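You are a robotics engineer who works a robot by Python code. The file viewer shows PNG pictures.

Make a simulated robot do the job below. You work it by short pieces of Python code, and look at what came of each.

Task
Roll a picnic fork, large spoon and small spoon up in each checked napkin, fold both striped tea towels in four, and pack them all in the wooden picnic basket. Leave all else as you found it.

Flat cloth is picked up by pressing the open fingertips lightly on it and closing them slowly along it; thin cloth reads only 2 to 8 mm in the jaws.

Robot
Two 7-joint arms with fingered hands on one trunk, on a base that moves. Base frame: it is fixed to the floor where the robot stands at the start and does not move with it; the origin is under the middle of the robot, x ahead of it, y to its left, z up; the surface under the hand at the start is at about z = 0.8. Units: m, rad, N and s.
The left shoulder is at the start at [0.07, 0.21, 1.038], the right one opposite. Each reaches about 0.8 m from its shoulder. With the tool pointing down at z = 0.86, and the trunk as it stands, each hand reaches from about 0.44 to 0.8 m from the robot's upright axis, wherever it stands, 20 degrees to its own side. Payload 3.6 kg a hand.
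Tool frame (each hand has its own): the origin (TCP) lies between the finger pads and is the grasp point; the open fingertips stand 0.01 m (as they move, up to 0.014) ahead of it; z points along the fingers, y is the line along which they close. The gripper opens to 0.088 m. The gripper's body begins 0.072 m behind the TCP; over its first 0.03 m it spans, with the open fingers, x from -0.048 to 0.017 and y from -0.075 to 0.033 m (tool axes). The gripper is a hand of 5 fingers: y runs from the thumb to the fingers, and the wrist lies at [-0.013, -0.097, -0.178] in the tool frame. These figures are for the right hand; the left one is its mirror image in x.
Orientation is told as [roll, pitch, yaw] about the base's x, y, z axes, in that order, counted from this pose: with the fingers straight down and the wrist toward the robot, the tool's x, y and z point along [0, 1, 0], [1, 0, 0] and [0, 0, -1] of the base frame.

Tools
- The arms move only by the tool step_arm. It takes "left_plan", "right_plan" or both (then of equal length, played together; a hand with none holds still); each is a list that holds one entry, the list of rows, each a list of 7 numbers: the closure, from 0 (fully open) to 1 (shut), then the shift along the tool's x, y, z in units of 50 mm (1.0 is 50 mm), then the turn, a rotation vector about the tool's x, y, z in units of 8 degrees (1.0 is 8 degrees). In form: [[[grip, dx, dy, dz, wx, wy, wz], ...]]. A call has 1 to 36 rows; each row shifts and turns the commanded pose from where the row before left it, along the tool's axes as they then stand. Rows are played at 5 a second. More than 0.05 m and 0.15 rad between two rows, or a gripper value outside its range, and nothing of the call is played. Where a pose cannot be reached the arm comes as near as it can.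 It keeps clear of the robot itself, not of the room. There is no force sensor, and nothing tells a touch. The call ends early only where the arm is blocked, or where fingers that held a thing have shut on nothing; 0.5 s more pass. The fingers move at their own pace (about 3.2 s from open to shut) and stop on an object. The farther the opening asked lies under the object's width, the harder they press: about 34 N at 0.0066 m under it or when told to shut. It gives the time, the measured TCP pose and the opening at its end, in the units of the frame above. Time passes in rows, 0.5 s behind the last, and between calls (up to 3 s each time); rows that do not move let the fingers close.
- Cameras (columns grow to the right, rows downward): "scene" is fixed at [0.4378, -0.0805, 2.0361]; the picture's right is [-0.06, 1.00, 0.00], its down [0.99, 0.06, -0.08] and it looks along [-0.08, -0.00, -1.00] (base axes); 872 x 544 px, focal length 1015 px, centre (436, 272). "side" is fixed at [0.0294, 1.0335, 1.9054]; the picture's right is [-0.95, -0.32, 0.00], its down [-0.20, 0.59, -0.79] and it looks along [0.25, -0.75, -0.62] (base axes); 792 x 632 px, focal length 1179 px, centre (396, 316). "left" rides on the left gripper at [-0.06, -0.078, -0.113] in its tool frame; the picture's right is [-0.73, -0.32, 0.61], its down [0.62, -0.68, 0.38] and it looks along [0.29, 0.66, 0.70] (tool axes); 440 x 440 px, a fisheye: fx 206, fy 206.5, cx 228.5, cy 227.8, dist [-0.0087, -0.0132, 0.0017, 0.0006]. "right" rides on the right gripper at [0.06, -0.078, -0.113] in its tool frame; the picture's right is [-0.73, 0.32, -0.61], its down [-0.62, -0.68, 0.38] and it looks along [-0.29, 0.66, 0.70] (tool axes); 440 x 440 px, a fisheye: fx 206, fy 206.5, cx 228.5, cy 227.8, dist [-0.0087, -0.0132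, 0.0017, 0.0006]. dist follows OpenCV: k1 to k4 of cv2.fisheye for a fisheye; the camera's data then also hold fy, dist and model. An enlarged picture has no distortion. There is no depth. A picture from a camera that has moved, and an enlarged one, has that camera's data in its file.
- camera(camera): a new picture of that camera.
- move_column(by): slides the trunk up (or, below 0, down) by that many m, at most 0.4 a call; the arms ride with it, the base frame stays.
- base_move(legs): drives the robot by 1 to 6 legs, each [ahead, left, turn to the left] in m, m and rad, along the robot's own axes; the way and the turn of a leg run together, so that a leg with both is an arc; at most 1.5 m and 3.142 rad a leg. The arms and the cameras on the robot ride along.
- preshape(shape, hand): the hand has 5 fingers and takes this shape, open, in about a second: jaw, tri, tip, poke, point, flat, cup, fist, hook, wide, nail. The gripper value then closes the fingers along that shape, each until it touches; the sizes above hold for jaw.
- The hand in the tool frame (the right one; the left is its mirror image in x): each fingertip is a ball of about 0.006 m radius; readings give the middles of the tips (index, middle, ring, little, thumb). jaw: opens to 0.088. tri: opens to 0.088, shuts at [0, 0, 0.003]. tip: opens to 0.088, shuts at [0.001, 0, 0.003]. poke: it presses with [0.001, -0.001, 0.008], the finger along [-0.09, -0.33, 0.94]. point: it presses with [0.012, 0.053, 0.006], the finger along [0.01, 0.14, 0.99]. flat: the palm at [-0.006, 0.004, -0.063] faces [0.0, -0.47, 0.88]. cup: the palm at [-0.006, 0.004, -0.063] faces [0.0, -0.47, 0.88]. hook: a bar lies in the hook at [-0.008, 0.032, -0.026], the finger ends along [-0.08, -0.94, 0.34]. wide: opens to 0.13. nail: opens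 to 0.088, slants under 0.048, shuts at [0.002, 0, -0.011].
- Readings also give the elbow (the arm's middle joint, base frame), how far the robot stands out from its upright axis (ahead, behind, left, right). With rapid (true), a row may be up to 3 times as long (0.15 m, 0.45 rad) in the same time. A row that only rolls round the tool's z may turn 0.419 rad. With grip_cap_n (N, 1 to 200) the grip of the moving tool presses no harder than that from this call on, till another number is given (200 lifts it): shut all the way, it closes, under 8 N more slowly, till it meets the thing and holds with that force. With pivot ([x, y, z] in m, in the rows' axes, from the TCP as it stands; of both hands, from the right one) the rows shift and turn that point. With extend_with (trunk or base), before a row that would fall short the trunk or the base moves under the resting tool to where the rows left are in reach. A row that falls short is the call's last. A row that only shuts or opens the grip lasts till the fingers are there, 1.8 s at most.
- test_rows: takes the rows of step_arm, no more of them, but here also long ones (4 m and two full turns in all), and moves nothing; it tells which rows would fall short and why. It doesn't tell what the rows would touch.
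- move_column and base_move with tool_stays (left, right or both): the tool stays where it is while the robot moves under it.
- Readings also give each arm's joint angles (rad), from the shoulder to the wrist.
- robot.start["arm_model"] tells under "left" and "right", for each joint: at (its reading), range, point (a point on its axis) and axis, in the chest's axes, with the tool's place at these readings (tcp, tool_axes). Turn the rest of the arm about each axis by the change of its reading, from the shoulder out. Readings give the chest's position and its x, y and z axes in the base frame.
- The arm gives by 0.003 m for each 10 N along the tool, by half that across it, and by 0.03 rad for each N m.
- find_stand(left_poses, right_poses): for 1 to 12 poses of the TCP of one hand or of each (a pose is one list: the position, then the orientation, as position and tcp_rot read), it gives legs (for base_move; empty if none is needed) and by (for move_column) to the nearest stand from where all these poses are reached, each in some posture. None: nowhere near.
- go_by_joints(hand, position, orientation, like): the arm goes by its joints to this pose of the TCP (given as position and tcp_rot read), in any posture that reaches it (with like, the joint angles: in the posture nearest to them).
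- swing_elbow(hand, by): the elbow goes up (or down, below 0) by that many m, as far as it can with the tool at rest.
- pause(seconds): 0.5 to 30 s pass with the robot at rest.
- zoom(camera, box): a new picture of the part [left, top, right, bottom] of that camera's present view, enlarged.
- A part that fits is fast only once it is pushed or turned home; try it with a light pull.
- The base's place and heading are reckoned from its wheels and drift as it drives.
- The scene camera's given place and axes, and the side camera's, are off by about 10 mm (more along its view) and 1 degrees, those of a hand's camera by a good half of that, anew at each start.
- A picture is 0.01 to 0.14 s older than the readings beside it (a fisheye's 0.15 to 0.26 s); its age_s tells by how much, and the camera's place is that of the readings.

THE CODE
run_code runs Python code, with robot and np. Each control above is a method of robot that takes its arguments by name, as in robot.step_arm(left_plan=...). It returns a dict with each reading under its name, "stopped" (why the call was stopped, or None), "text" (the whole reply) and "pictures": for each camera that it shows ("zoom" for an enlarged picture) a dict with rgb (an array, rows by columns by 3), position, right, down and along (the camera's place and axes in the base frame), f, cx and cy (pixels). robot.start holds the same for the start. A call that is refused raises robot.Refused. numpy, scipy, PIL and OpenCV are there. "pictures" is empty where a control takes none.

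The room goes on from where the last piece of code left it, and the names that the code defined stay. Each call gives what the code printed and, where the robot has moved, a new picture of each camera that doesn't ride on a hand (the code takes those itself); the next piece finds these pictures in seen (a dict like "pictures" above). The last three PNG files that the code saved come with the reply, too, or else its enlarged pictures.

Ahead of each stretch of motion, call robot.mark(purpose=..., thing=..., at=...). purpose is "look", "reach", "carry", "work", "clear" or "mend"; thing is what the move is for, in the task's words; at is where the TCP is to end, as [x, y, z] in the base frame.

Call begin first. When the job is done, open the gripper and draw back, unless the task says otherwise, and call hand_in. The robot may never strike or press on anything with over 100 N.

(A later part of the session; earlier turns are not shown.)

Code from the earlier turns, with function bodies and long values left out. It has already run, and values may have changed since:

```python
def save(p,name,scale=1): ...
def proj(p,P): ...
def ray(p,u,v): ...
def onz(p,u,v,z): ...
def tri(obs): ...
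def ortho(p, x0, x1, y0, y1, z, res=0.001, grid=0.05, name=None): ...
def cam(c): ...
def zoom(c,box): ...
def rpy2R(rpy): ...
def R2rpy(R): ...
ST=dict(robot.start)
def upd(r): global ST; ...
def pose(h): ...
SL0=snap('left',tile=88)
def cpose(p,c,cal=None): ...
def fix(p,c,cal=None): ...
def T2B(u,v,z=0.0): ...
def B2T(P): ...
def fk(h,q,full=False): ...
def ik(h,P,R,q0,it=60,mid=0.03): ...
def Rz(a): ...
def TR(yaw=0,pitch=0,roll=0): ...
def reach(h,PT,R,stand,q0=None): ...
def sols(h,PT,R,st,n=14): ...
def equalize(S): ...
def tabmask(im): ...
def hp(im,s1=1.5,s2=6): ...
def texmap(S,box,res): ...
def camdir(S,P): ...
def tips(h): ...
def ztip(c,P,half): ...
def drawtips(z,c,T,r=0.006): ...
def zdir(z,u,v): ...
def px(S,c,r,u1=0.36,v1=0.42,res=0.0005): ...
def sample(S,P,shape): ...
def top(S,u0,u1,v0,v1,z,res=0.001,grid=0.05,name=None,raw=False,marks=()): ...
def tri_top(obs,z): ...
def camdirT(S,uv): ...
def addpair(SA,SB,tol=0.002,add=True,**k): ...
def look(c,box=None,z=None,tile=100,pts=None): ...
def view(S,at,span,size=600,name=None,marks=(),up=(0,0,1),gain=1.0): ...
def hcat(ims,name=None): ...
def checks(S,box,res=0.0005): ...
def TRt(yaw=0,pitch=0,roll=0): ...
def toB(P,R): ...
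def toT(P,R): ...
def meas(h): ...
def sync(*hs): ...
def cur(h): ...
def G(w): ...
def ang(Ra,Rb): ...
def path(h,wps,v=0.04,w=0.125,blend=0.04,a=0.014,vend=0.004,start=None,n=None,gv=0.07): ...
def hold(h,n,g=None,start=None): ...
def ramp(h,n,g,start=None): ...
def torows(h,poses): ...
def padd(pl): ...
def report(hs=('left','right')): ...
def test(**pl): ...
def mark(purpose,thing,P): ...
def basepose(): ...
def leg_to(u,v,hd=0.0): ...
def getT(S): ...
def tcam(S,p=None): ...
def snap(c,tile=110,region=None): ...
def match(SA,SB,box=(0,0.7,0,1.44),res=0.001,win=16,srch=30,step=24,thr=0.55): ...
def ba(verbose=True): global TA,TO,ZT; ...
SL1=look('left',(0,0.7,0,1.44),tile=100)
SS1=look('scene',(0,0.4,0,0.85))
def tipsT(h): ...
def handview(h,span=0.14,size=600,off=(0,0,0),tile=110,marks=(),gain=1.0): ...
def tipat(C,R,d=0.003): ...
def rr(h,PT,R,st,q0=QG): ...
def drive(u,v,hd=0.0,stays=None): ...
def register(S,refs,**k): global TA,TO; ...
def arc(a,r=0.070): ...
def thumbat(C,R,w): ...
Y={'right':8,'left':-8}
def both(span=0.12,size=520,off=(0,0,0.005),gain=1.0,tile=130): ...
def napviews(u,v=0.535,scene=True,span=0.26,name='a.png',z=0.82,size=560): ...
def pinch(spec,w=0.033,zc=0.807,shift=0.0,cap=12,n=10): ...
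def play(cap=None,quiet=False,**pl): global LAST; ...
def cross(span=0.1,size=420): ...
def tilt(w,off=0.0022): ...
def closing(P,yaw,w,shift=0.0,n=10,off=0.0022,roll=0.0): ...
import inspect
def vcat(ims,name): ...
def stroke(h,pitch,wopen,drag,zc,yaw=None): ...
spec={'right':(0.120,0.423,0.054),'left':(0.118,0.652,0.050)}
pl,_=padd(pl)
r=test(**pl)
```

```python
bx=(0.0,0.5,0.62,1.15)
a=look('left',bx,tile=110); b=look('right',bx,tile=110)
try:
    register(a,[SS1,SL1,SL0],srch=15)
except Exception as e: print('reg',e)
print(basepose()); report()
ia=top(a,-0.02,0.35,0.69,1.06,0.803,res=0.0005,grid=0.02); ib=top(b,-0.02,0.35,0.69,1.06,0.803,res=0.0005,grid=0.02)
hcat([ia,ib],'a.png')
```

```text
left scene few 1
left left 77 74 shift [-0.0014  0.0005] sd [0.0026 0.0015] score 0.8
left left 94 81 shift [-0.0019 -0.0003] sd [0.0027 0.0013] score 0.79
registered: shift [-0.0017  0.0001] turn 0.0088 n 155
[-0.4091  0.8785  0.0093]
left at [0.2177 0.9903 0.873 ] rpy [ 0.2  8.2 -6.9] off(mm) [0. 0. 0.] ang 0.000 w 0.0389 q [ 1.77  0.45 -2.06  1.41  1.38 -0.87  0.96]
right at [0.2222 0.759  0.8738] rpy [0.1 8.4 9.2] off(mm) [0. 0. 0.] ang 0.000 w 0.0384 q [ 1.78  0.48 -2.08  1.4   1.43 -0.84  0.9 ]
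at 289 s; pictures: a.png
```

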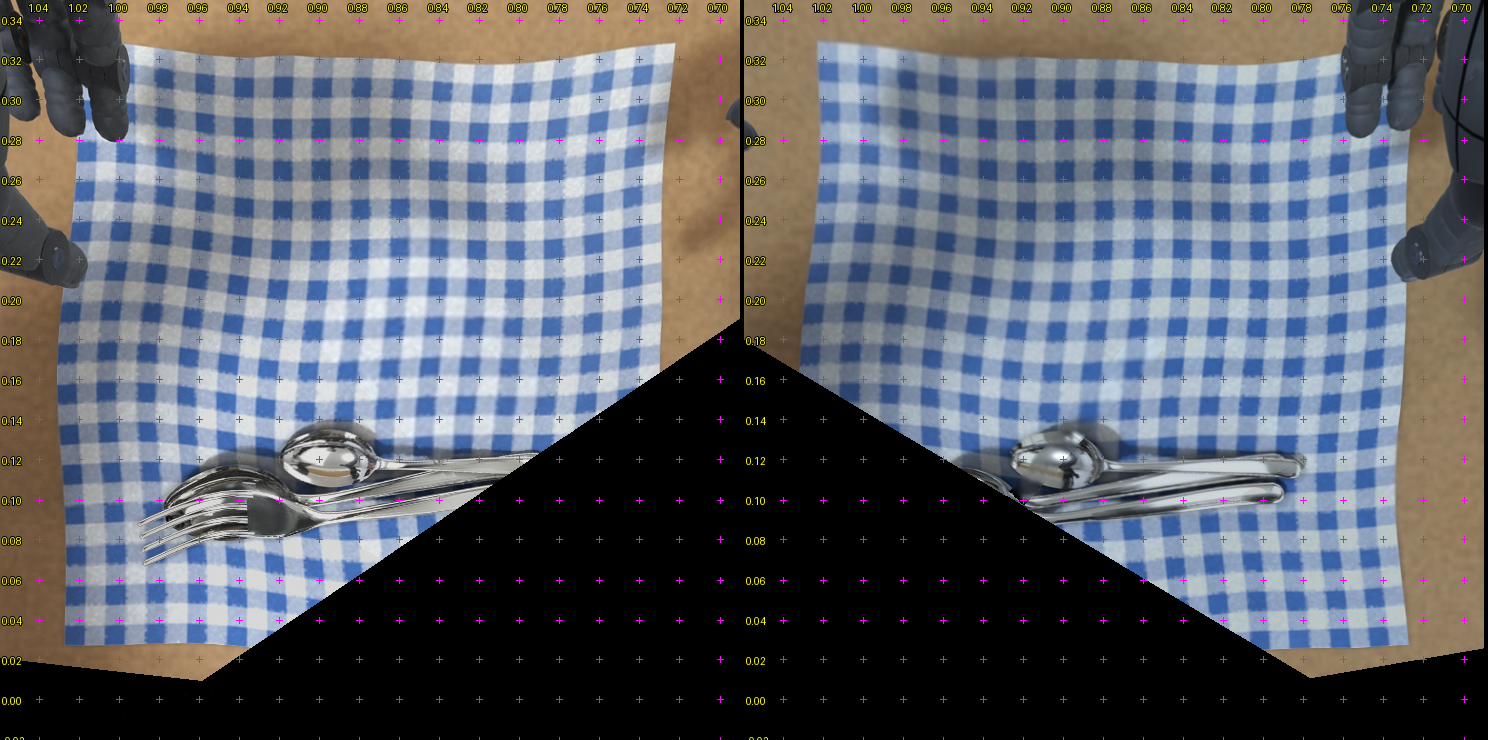

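```python
Y={'right':5,'left':-2}
spec={'right':(0.062,0.763,0.044),'left':(0.062,1.008,0.044)}
pl={}
for h,(u,v,w) in spec.items():
    P=np.array([u,v,0.8073]); R=TRt(Y[h],tilt(w,0.0018),0)
    pl[h]=path(h,[((0.09,v,0.872),R,G(w)),(P+[0,0,0.035],R,G(w)),(P+[0,0,0.014],R,G(w)),(P,R,G(w),0.005)],v=0.03,blend=0.02)
pl,_=padd(pl); r=test(**pl)
if 'every row' in r['text']:
    mark('reach','blue checked napkin',(0.062,0.763,0.8073))
    play(**pl,cap=12)
hcat([handview('left',span=0.15,size=560)[0],handview('right',span=0.15,size=560)[0]],'a.png')
```

```text
test n=11: every row is in reach
left fingertips at the last pose, as now bent (base frame): [[0.427, 0.63, 0.805], [0.43, 0.645, 0.804], [0.431, 0.658, 0.808], [0.434, 0.671, 0.818], [0.377, 0.643, 0.804]]
right fingertips at the last pose, as now bent (base frame): [[0.402, 0.4, 0.804], [0.401, 0.386, 0.804], [0.401, 0.372, 0.808], [0.402, 0.36, 0.819], [0.349, 0.397, 0.804]]
right at [0.0608 0.765  0.8106] rpy [ 0.1 -1.8  5.2] off(mm) [-1.2  2.   3.3] ang 0.005 w 0.0426 q [ 1.71  0.69 -2.22  2.17  0.56 -1.09  1.82]
left at [0.0609 1.0091 0.8108] rpy [-0.2 -1.7 -2. ] off(mm) [-1.1  1.1  3.5] ang 0.004 w 0.0426 q [ 1.69  0.71 -2.19  2.17  0.56 -1.11  1.81]
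at 292 s; pictures: scene, side, a.png
```

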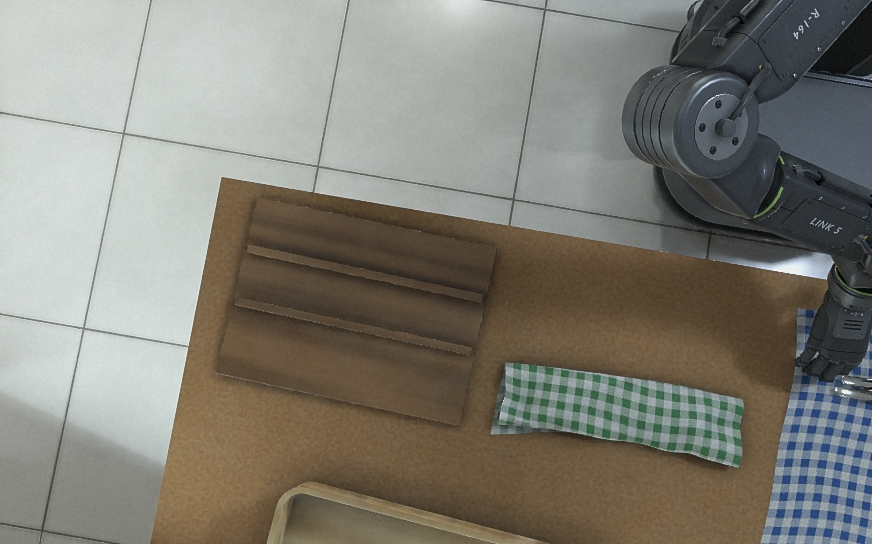

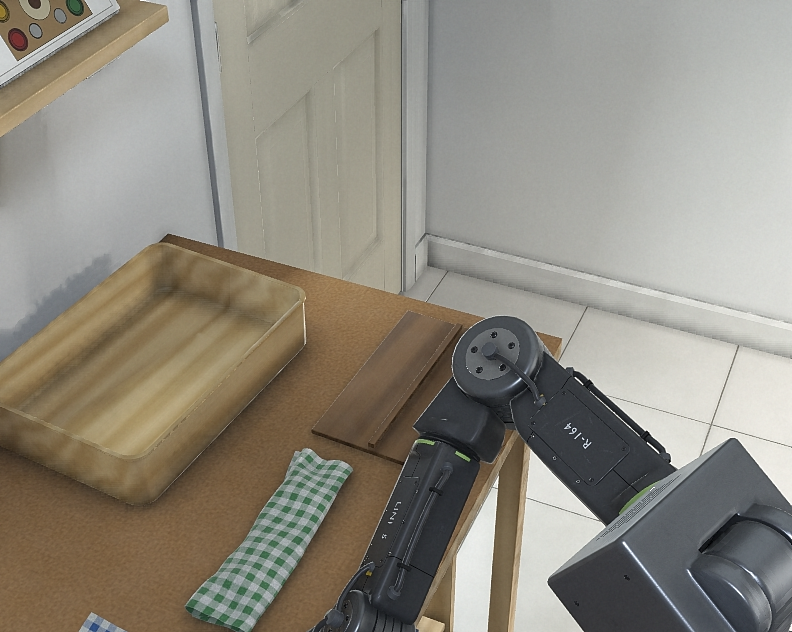

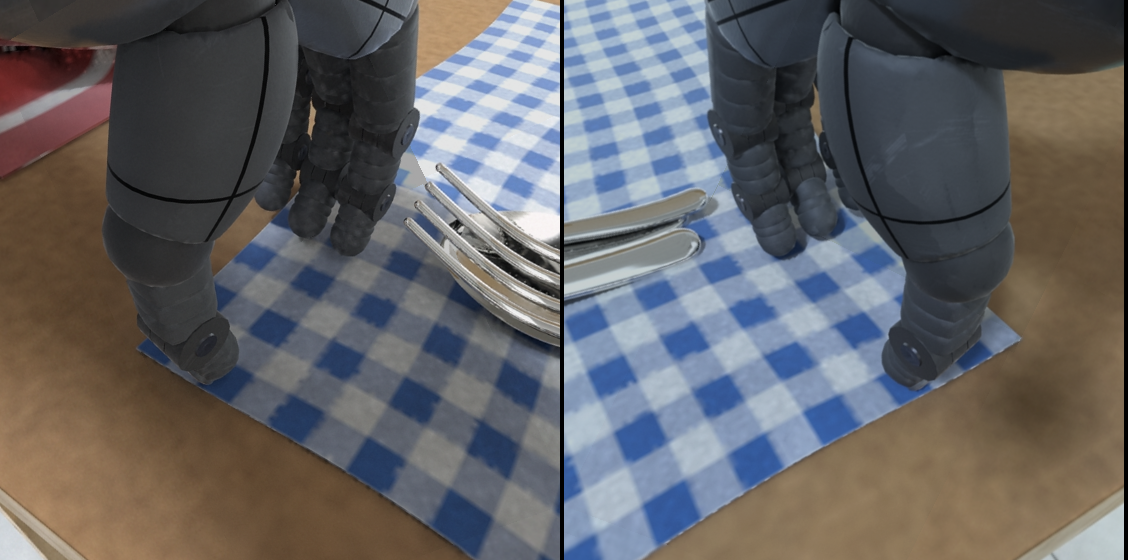

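```python
pl={}
for h,(u,v,w) in spec.items():
    pl[h]=closing(np.array([u,v,0.8073]),Y[h],w,shift=-0.002,n=10,off=0.0018)
mark('work','blue checked napkin',(0.06,0.763,0.8073))
try:
    play(**pl,cap=12)
except RuntimeError as e: print('stop')
a,b=napviews(0.09,v=0.885,scene=False,size=700)
```

```text
right at [0.0591 0.7649 0.8098] rpy [-0.4 -5.4  5.1] off(mm) [-0.9  2.   2.5] ang 0.008 w 0.0 q [ 1.68  0.69 -2.22  2.2   0.45 -1.15  1.87]
left at [0.0587 1.01   0.8105] rpy [ 0.1 -5.1 -2.2] off(mm) [-1.3  1.9  3.2] ang 0.003 w 0.0 q [ 1.67  0.72 -2.2   2.2   0.46 -1.15  1.85]
at 297 s; pictures: scene, side, a.png
```

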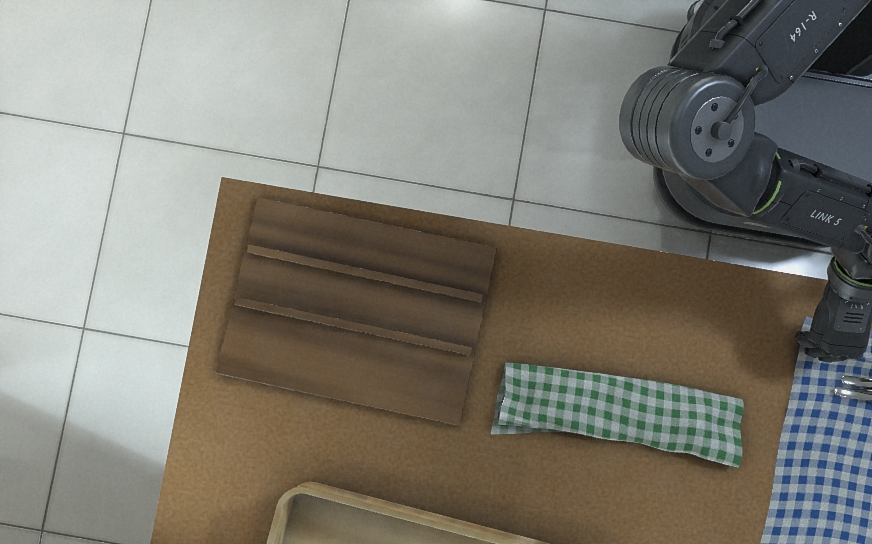

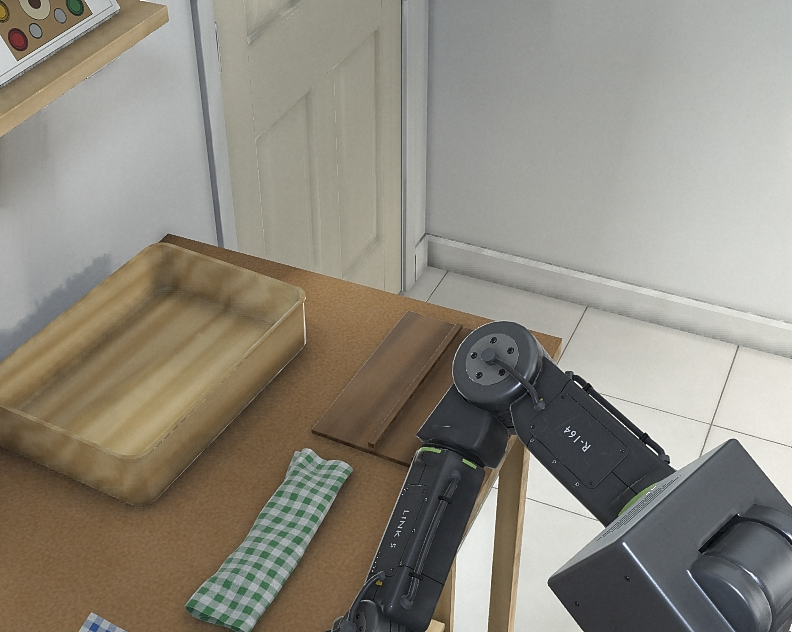

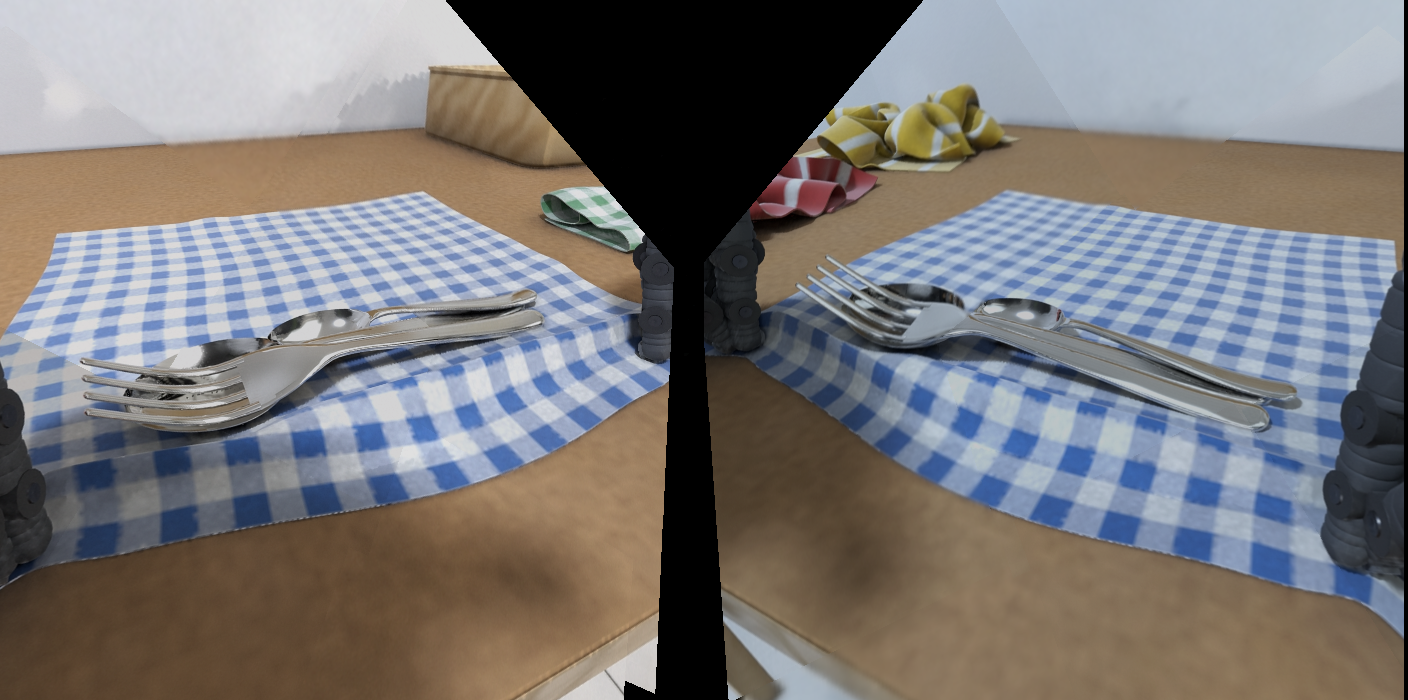

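```python
for h in ('left','right'):
    P,R=meas(h)[:2]; T=np.array(tipsT(h)); print(h,'\n',np.round(T,4),'\n',np.round((T-P)@R,4))
print([k for k in ST.keys()])
ia=top(a,0.0,0.17,0.70,1.05,0.806,res=0.0003,grid=0.02); ib=top(b,0.0,0.17,0.70,1.05,0.806,res=0.0003,grid=0.02)
vcat([ia,ib],'a.png')
```

```text
left 
 [[0.0597 1.0038 0.808 ]
 [0.0562 1.0185 0.8078]
 [0.0579 1.0325 0.8107]
 [0.0596 1.045  0.8207]
 [0.0579 1.0114 0.8075]] 
 [[-0.0061  0.001   0.0026]
 [ 0.0084 -0.003   0.0025]
 [ 0.0225 -0.0016 -0.0003]
 [ 0.0351  0.0005 -0.0101]
 [ 0.0014 -0.0011  0.0029]]
right 
 [[0.0573 0.7722 0.8071]
 [0.0587 0.7558 0.8066]
 [0.0594 0.7405 0.8098]
 [0.0613 0.7288 0.8199]
 [0.0603 0.7637 0.8076]] 
 [[ 0.0075 -0.0014  0.0025]
 [-0.009  -0.0015  0.0031]
 [-0.0243 -0.0018 -0.    ]
 [-0.0362 -0.0001 -0.0099]
 [-0.0013  0.0009  0.0023]]
['stopped', 'text', 'time_s', 'left_position', 'left_tcp_rot', 'left_width', 'left_shape', 'left_fingertips', 'left_joint angles', 'left_elbow', 'right_position', 'right_tcp_rot', 'right_width', 'right_shape', 'right_fingertips', 'right_joint angles', 'right_elbow', 'trunk travel left (down, up)', 'robot x, y, heading', 'stands out', 'chest position', 'chest axes', 'pictures', 'arm_model', "left joints allow a turn about the tool's z of", 'stopped in row 6 (left hand)', "right joints allow a turn about the tool's z of", 'stopped in row 7 (right hand)', 'cut short', 'stopped in row 8 (right hand)']
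at 297 s; pictures: a.png
```

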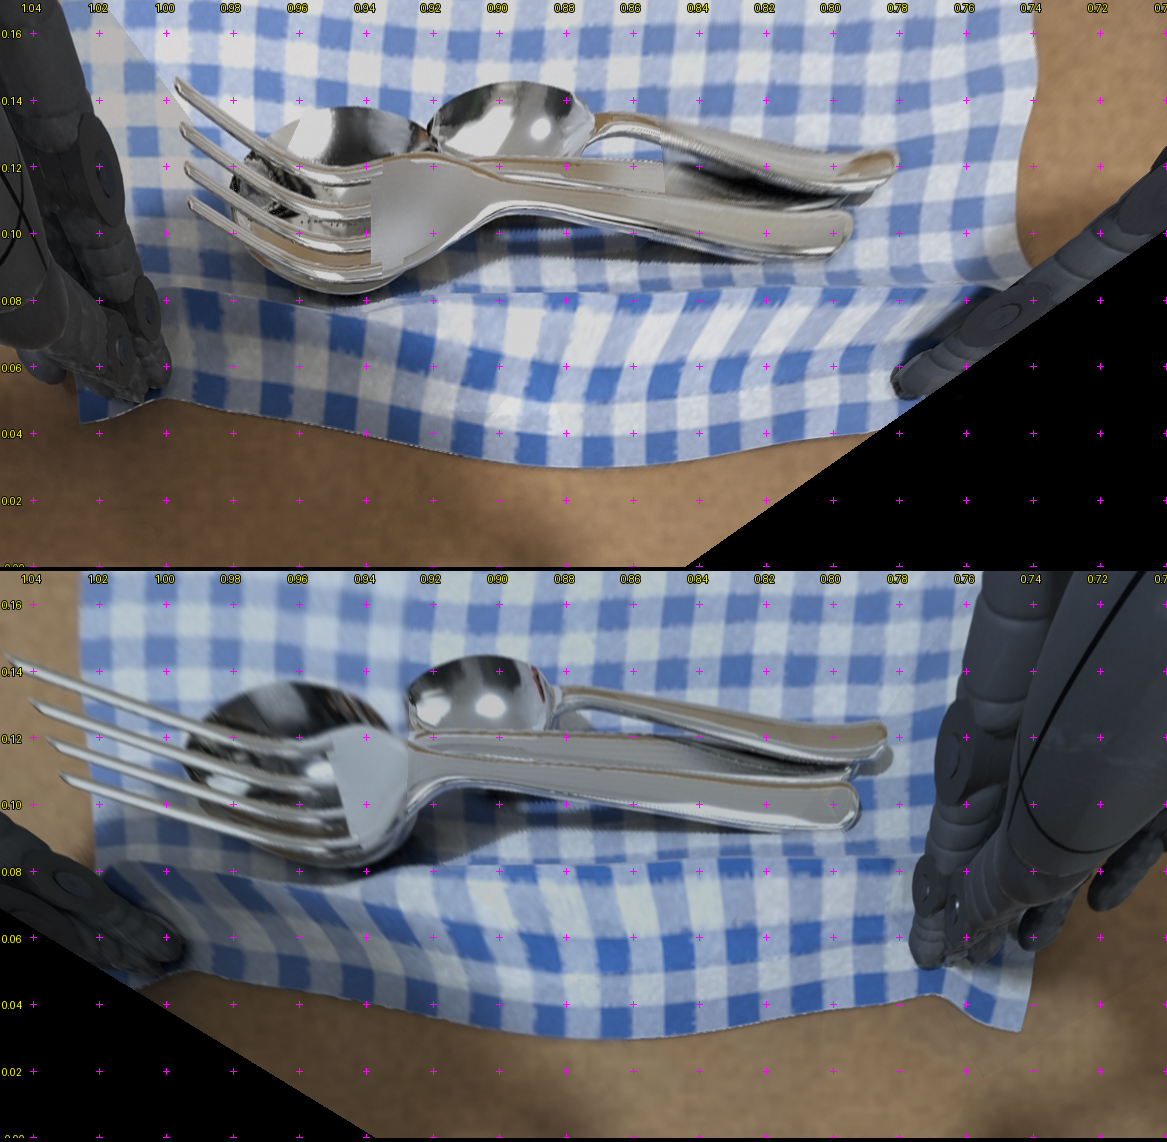

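```python
pl={}
for h,(u,v,w) in spec.items():
    P0,R0=cur(h); R=TRt(Y[h],tilt(w,0.0015),0)
    pl[h]=path(h,[(P0+[0,0,0.012],R0,G(0.012),0.008),((0.064,v,0.833),R,G(0.03),0.008),((0.066,v,0.832),R,G(w),0.008)],v=0.01,blend=0.005,gv=0.12)
pl,_=padd(pl)
mark('mend','blue checked napkin',(0.066,0.763,0.832))
play(**pl,cap=12)
bx=(0.0,0.17,0.70,1.05)
a=look('left',bx,tile=110); b=look('right',bx,tile=110)
ia=top(a,0.0,0.17,0.70,1.05,0.803,res=0.0003,grid=0.02); ib=top(b,0.0,0.17,0.70,1.05,0.803,res=0.0003,grid=0.02)
vcat([ia,ib],'a.png')
for h in ('left','right'):
    P,R=meas(h)[:2]; T=np.array(tipsT(h)); print(h,'\n',np.round((T-P)@R,4))
```

```text
right at [0.0657 0.7651 0.8327] rpy [-0.1 -1.7  5.1] off(mm) [-0.3  2.1  0.7] ang 0.004 w 0.0412 q [ 1.76  0.7  -2.18  2.19  0.63 -1.1   1.77]
left at [0.0653 1.0095 0.8319] rpy [ 0.  -1.7 -2. ] off(mm) [-0.7  1.5 -0.1] ang 0.003 w 0.0398 q [ 1.75  0.72 -2.18  2.19  0.63 -1.11  1.78]
left 
 [[-0.0049  0.0275  0.0043]
 [ 0.009   0.0274  0.003 ]
 [ 0.0221  0.0284 -0.0004]
 [ 0.0357  0.0296 -0.0113]
 [ 0.0001 -0.028   0.0027]]
right 
 [[ 0.0049  0.0284  0.0031]
 [-0.0098  0.0277  0.0029]
 [-0.0226  0.0277  0.0011]
 [-0.0366  0.0292 -0.0111]
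 [-0.0001 -0.0278  0.0019]]
at 298 s; pictures: scene, side, a.png
```

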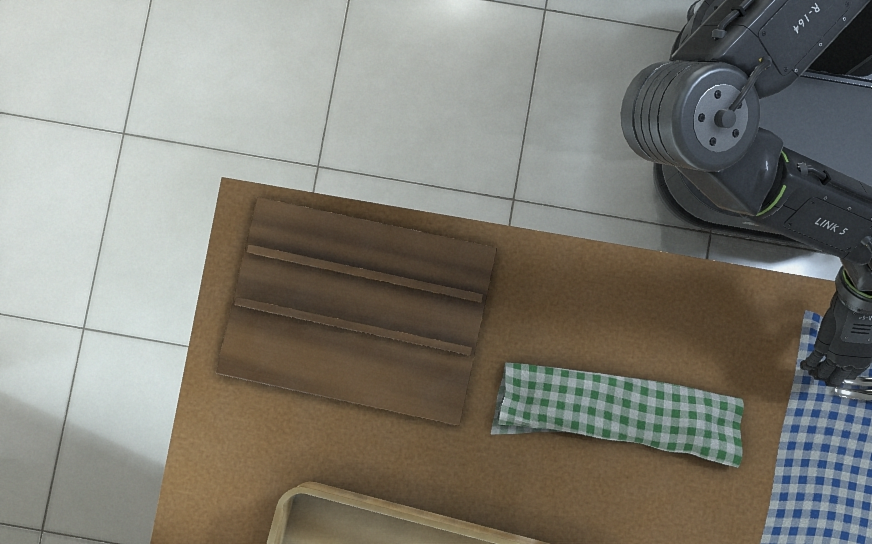

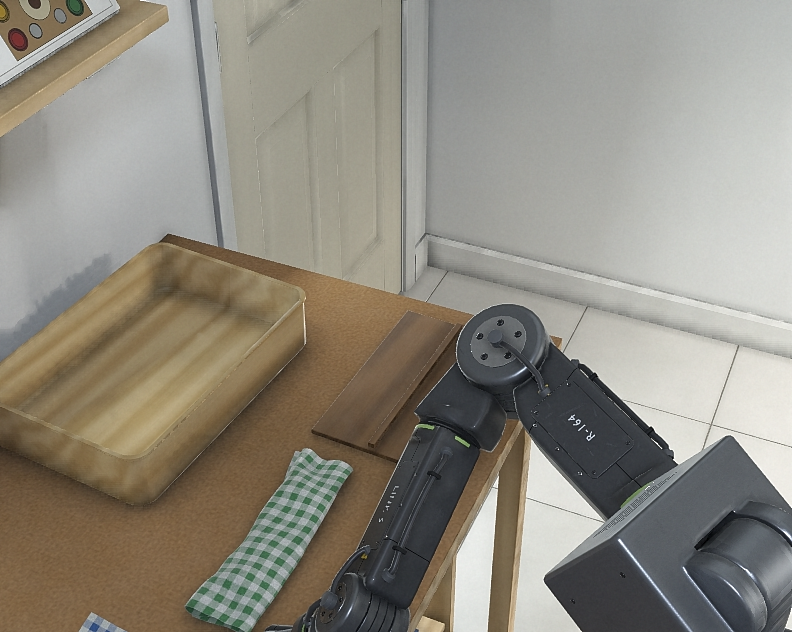

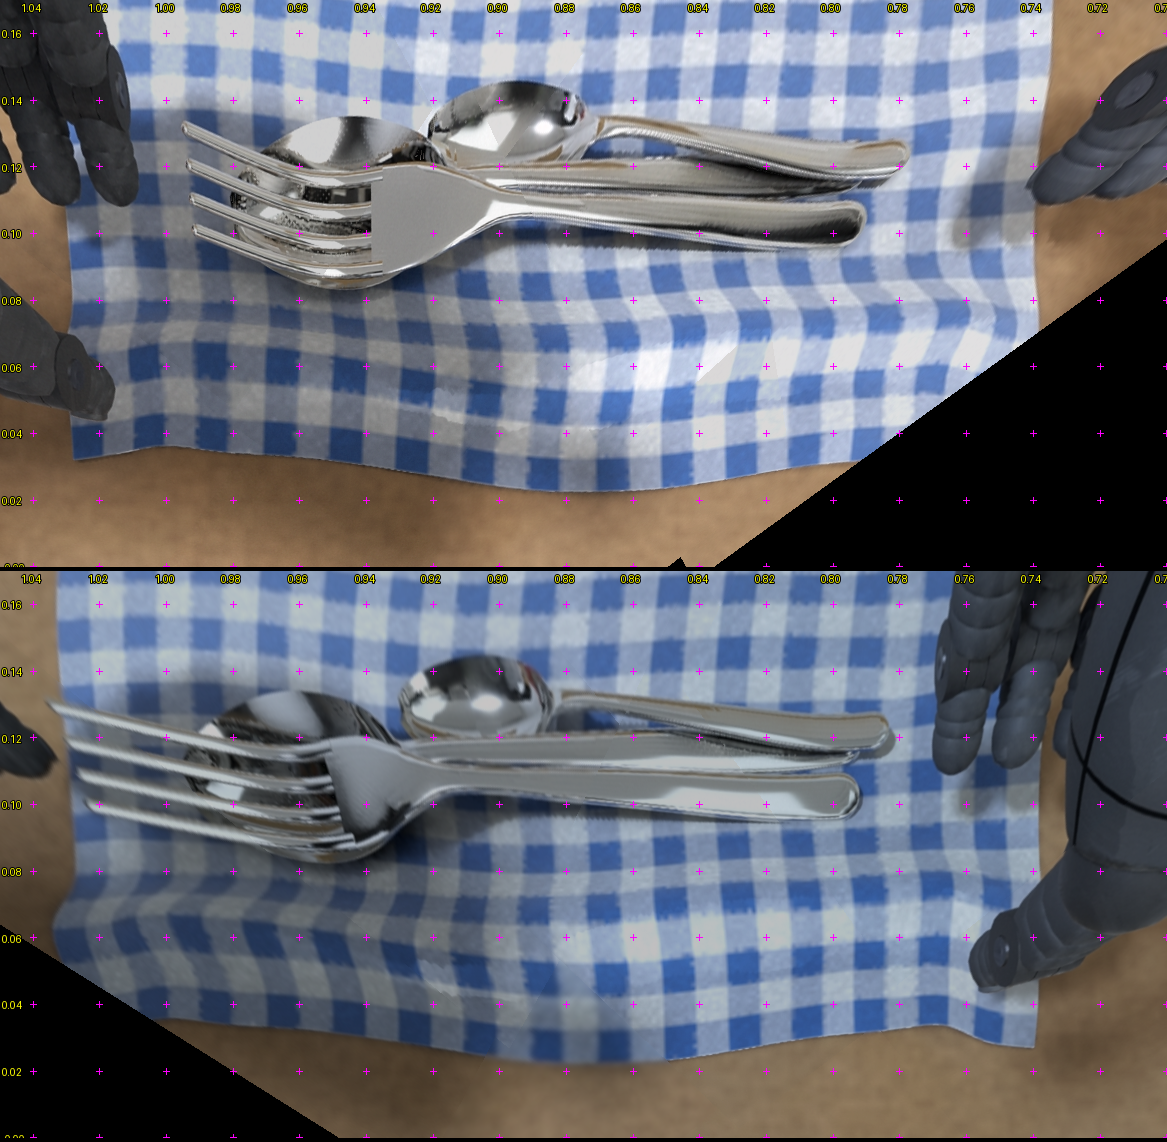

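```python
spec={'right':(0.070,0.759,0.044),'left':(0.070,1.007,0.044)}
pl={}
for h,(u,v,w) in spec.items():
    P=np.array([u,v,0.8073]); R=TRt(Y[h],tilt(w,0.0014),0)
    p=path(h,[(P+[0,0,0.012],R,G(w)),(P,R,G(w),0.005)],v=0.012,blend=0.005)
    pl[h]=p
pl,_=padd(pl)
for h,(u,v,w) in spec.items():
    pl[h]+= [pl[h][-1]]+closing(np.array([u,v,0.8073]),Y[h],w,shift=0.018,n=11,off=0.0012)
mark('mend','blue checked napkin',(0.088,0.759,0.8073))
try:
    play(**pl,cap=12)
except RuntimeError as e: print('stop')
a,b=napviews(0.09,v=0.885,scene=False,size=700)
```

```text
right at [0.0865 0.7623 0.8094] rpy [ 0.1 -3.4  5.1] off(mm) [-1.4  1.8  2.1] ang 0.003 w 0.0073 q [ 1.66  0.69 -2.17  2.09  0.54 -1.06  1.76]
left at [0.0873 1.0072 0.8101] rpy [-0.1 -3.6 -2.2] off(mm) [-0.7  0.8  2.8] ang 0.005 w 0.0025 q [ 1.67  0.69 -2.17  2.08  0.54 -1.07  1.78]
at 303 s; pictures: scene, side, a.png
```

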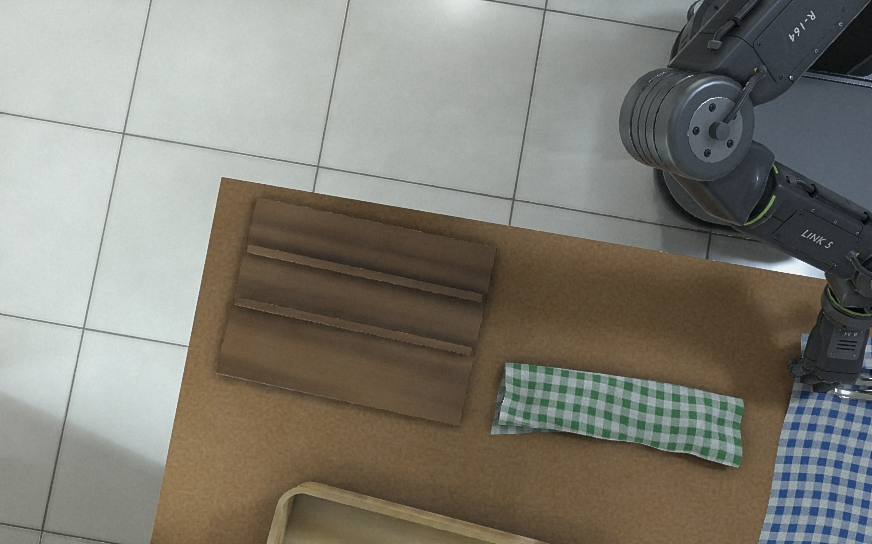

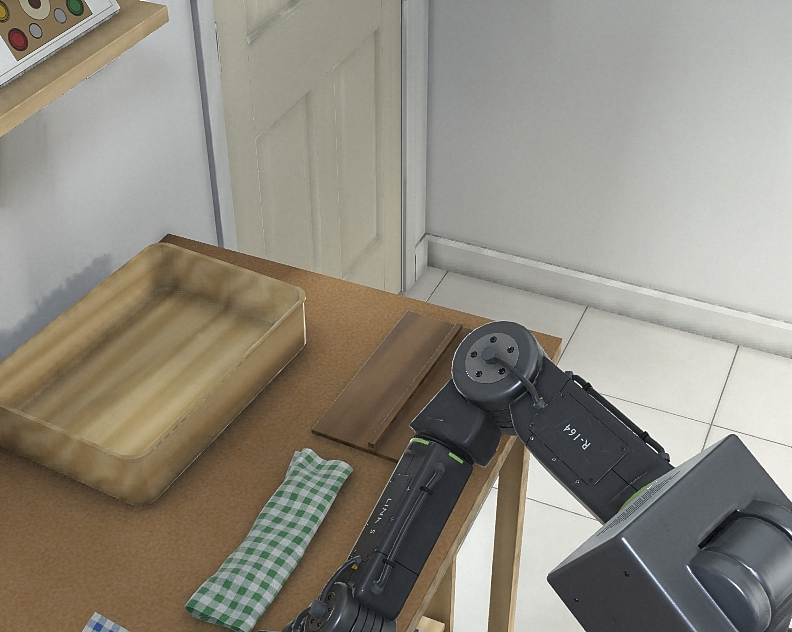

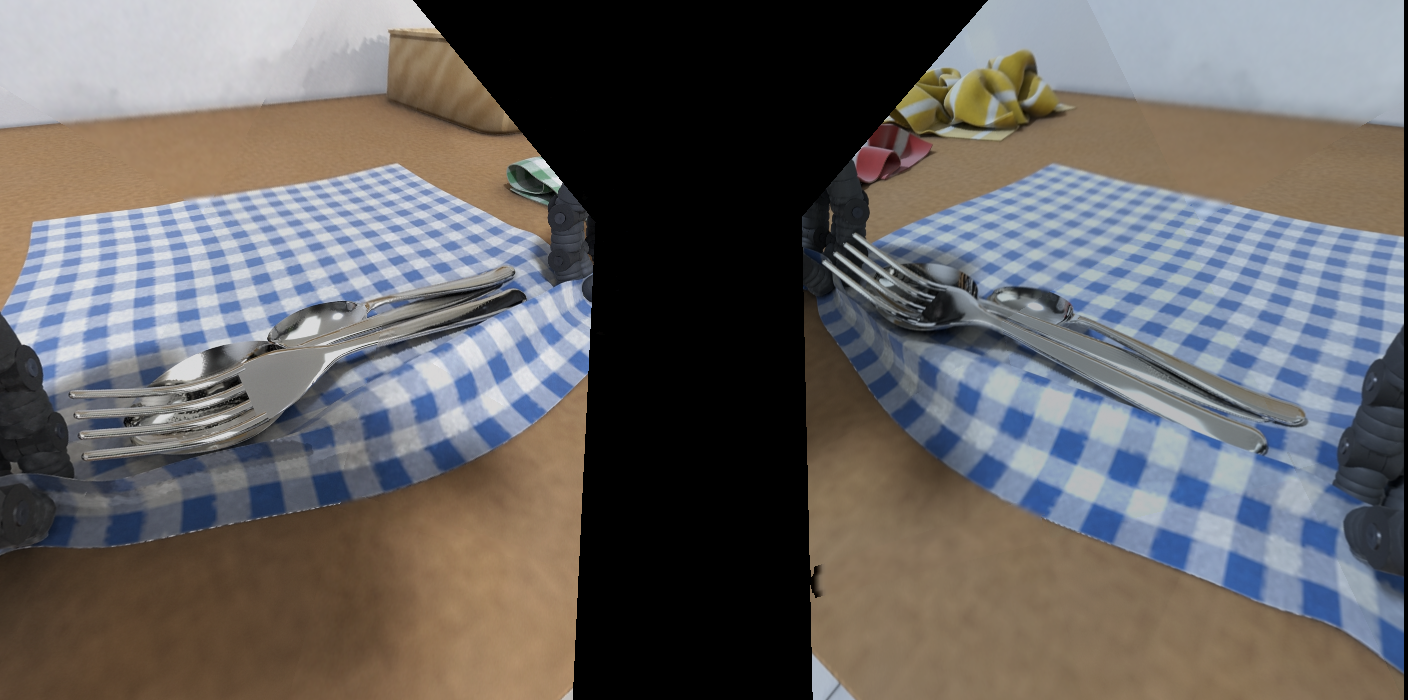

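```python
pl={}
for h in ('right','left'):
    P,R=cur(h); v=P[1]; R2=TRt(Y[h],0,0)
    pl[h]=path(h,[((0.088,v,0.828),R2,1.0),((0.100,v,0.846),R2,1.0)],v=0.008,blend=0.01)
pl,_=padd(pl)
mark('work','blue checked napkin',(0.10,0.76,0.846))
play(**pl,cap=12)
a,b=napviews(0.11,v=0.885,scene=False,size=700)
```

```text
right at [0.0991 0.7624 0.8461] rpy [-0.1  0.1  5.1] off(mm) [-0.9  1.9  0.1] ang 0.004 w 0.0067 q [ 1.79  0.69 -2.15  2.07  0.78 -1.02  1.63]
left at [0.0985 1.0078 0.8456] rpy [ 0.   0.  -2.2] off(mm) [-1.5  1.4 -0.4] ang 0.003 w 0.002 q [ 1.8   0.69 -2.16  2.06  0.78 -1.03  1.66]
at 305 s; pictures: scene, side, a.png
```

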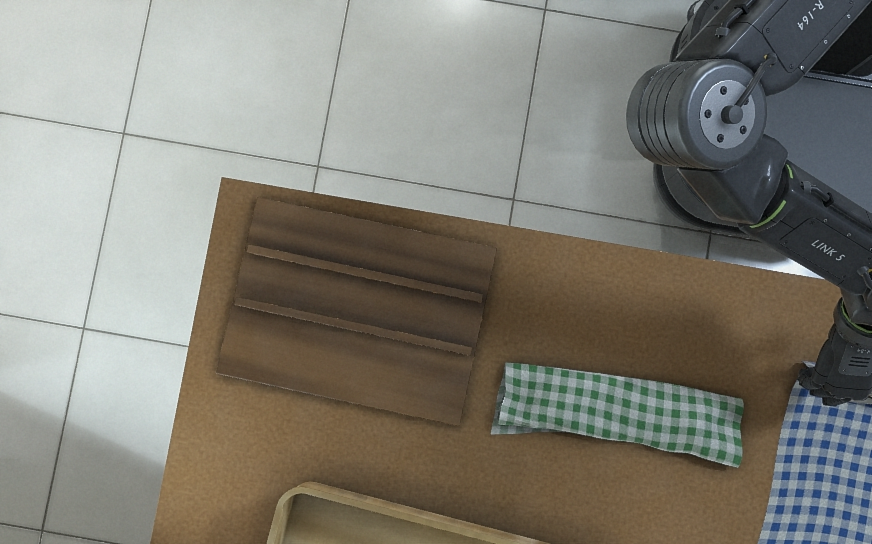

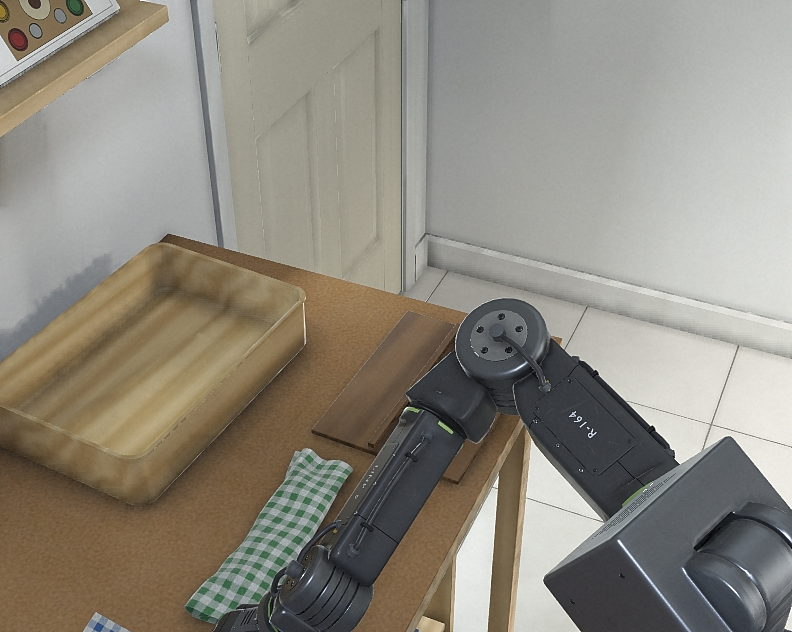

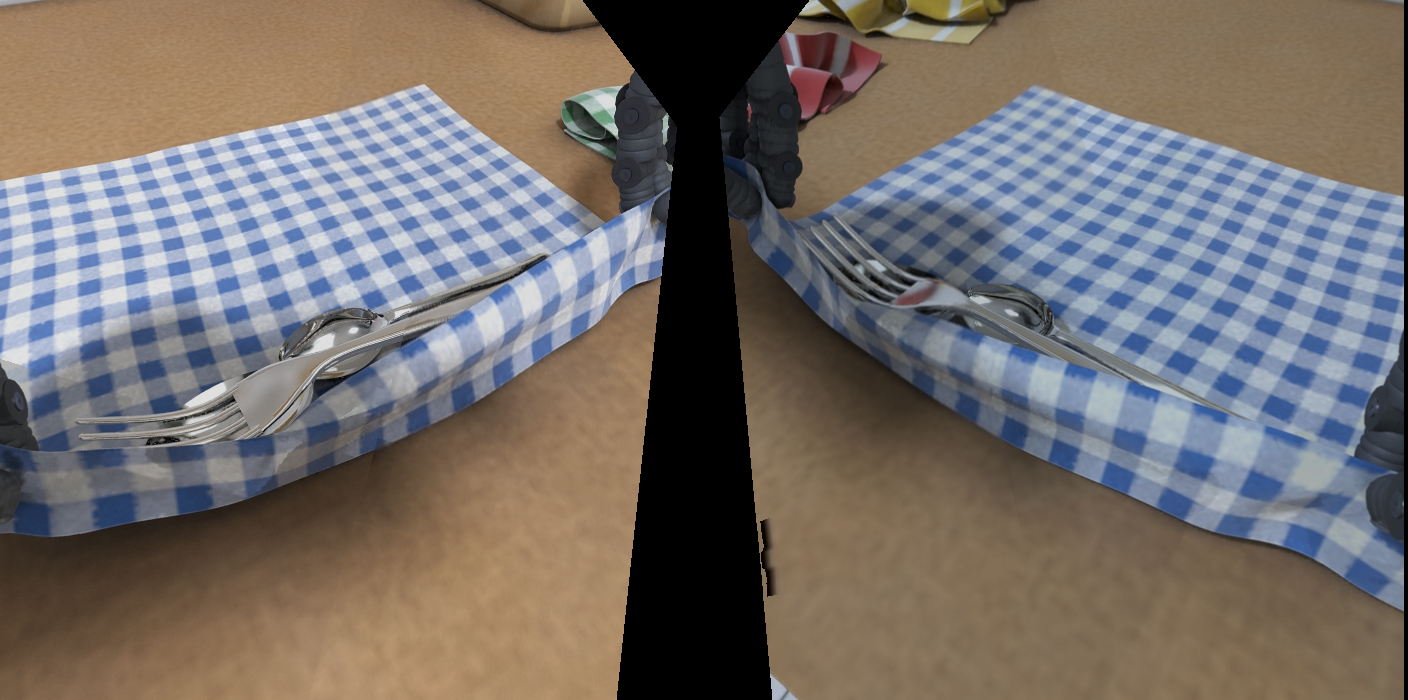

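```python
bx=(0.04,0.2,0.70,1.05)
a=look('left',bx,z=[0.8,0.85],tile=110); b=look('right',bx,z=[0.8,0.85],tile=110)
ia=top(a,0.04,0.2,0.70,1.05,0.815,res=0.0003,grid=0.02); ib=top(b,0.04,0.2,0.70,1.05,0.815,res=0.0003,grid=0.02)
vcat([ia,ib],'a.png'); print(tcam(a)); print(tcam(b))
```

```text
{'position': array([0.0152, 0.9501, 0.9554]), 'right': array([-0.3454, -0.7149, -0.608 ]), 'down': array([-0.6613,  0.6451, -0.3828]), 'along': array([ 0.6658,  0.2698, -0.6956]), 'f': 206.0, 'cx': 228.5, 'cy': 227.8, 'fy': 206.5, 'dist': array([-0.0087, -0.0132,  0.0017,  0.0006]), 'model': 'fisheye', 'age_s': 0.203, 'rgb': array([[[1, 2, 0],
        [0, 0, 0],
        [2, 2, 0],
        ...,
        [0, 0, 0],
        [0, 0, 0],
        [0, 0, 0]],

       [[2, 1, 1],
        [1, 0, 0],
        [3, 1, 1],
        ...,
        [1, 1, 1],
        [0, 0, 0],
        [0, 0, 0]],

       [[0, 0, 0],
        [0, 0, 0],
        [3, 3, 2],
        ...,
        [1, 1, 1],
        [1, 0, 0],
        [0, 0, 0]],

       ...,

       [[0, 1, 2],
        [0, 0, 0],
        [0, 0, 0],
        ...,
        [0, 0, 0],
        [0, 0, 0],
        [1, 1, 1]],

       [[1, 0, 2],
        [0, 0, 0],
        [1, 2, 2],
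        ...,
        [0, 0, 0],
        [0, 0, 0],
        [2, 2, 2]],

       [[0, 0, 1],
        [2, 2, 1],
        [0, 1, 0],
        ...,
        [0, 0, 0],
        [0, 0, 0],
        [1, 1, 1]]], shape=(440, 440, 3), dtype=uint8)}
{'position': array([0.0149, 0.8109, 0.9596]), 'right': array([ 0.388 , -0.6969,  0.6032]), 'down': array([-0.622 , -0.6809, -0.3866]), 'along': array([ 0.6801, -0.2252, -0.6977]), 'f': 206.0, 'cx': 228.5, 'cy': 227.8, 'fy': 206.5, 'dist': array([-0.0087, -0.0132,  0.0017,  0.0006]), 'model': 'fisheye', 'age_s': 0.175, 'rgb': array([[[0, 0, 1],
        [0, 0, 1],
        [0, 1, 0],
        ...,
        [1, 1, 1],
        [0, 0, 0],
        [1, 1, 0]],

       [[0, 0, 0],
        [0, 0, 0],
        [1, 1, 1],
        ...,
        [1, 1, 0],
        [0, 0, 0],
        [1, 1, 1]],

       [[1, 1, 1],
        [1, 0, 0],
        [1, 0, 0],
        ...,
        [1, 2, 1],
        [0, 1, 0],
        [0, 1, 0]],

       ...,

       [[1, 0, 0],
        [0, 0, 0],
        [0, 0, 0],
        ...,
        [0, 0, 0],
        [0, 0, 0],
        [1, 0, 0]],

       [[1, 1, 1],
        [0, 0, 0],
        [1, 0, 0],
        ...,
        [0, 0, 0],
        [0, 0, 0],
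        [0, 0, 1]],

       [[0, 0, 0],
        [0, 0, 0],
        [0, 0, 0],
        ...,
        [0, 1, 0],
        [0, 1, 1],
        [0, 1, 1]]], shape=(440, 440, 3), dtype=uint8)}
at 305 s; pictures: a.png
```

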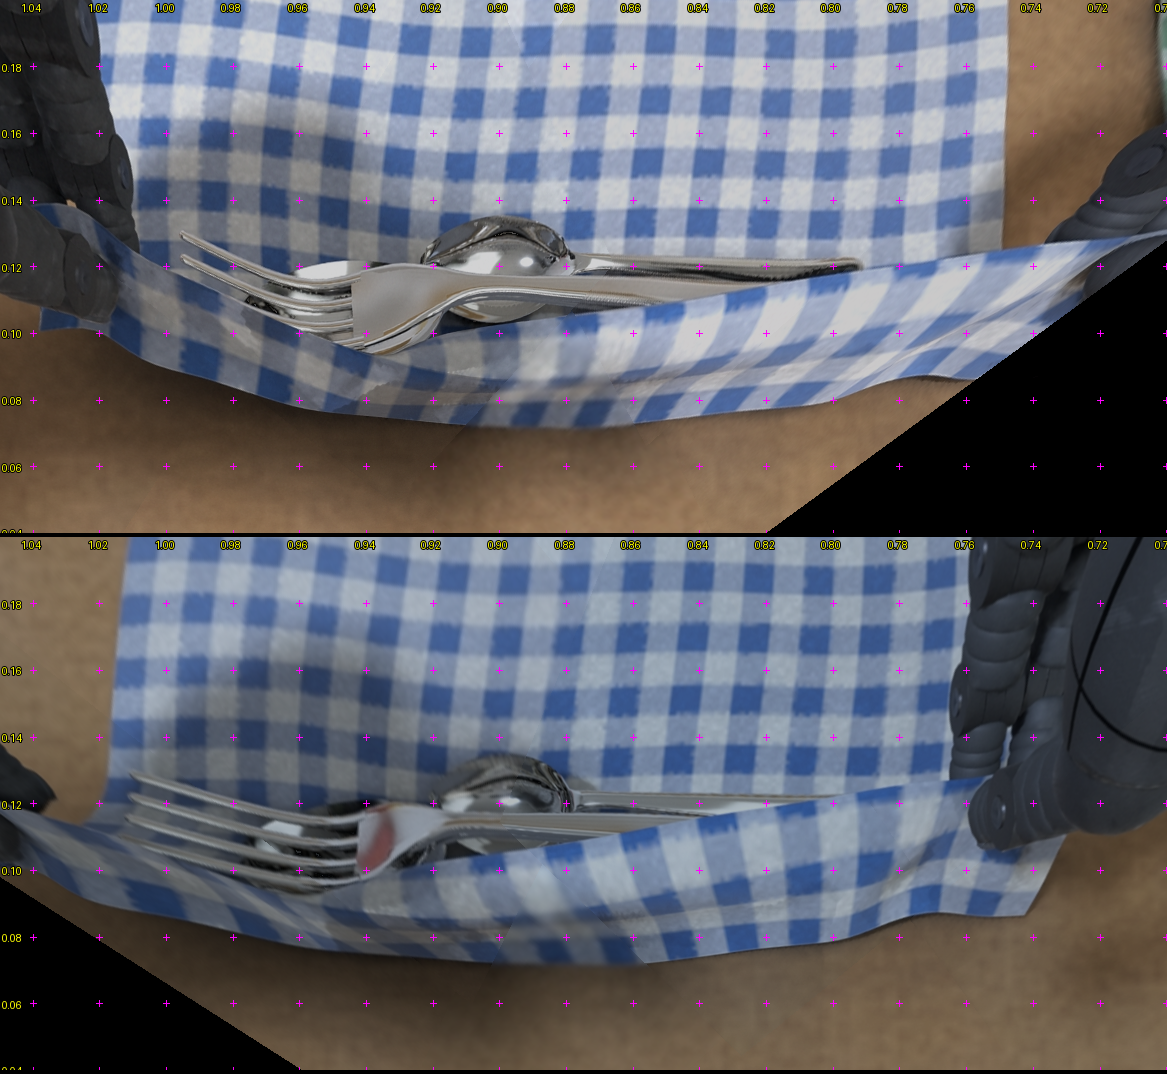

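```python
pl={}
for h in ('right','left'):
    P,R=cur(h); v=P[1]+(0.002 if h=='left' else -0.005); R2=TRt(Y[h],4,0)
    pl[h]=path(h,[((0.104,v,0.862),R2,1.0),((0.122,v,0.866),R2,1.0)],v=0.008,blend=0.01)
pl,_=padd(pl)
mark('work','blue checked napkin',(0.122,0.756,0.866))
play(**pl,cap=15)
a,b=napviews(0.12,v=0.885,scene=False,size=700)
```

```text
right at [0.121  0.7576 0.8668] rpy [-0.4  3.8  5.1] off(mm) [-1.   2.   0.8] ang 0.008 w 0.0042 q [ 1.85  0.67 -2.13  1.96  0.99 -0.98  1.46]
left at [0.1208 1.0098 0.8657] rpy [-0.1  4.  -2.2] off(mm) [-1.2  1.5 -0.3] ang 0.003 w 0.0008 q [ 1.86  0.66 -2.15  1.95  1.   -0.97  1.49]
at 306 s; pictures: scene, side, a.png
```

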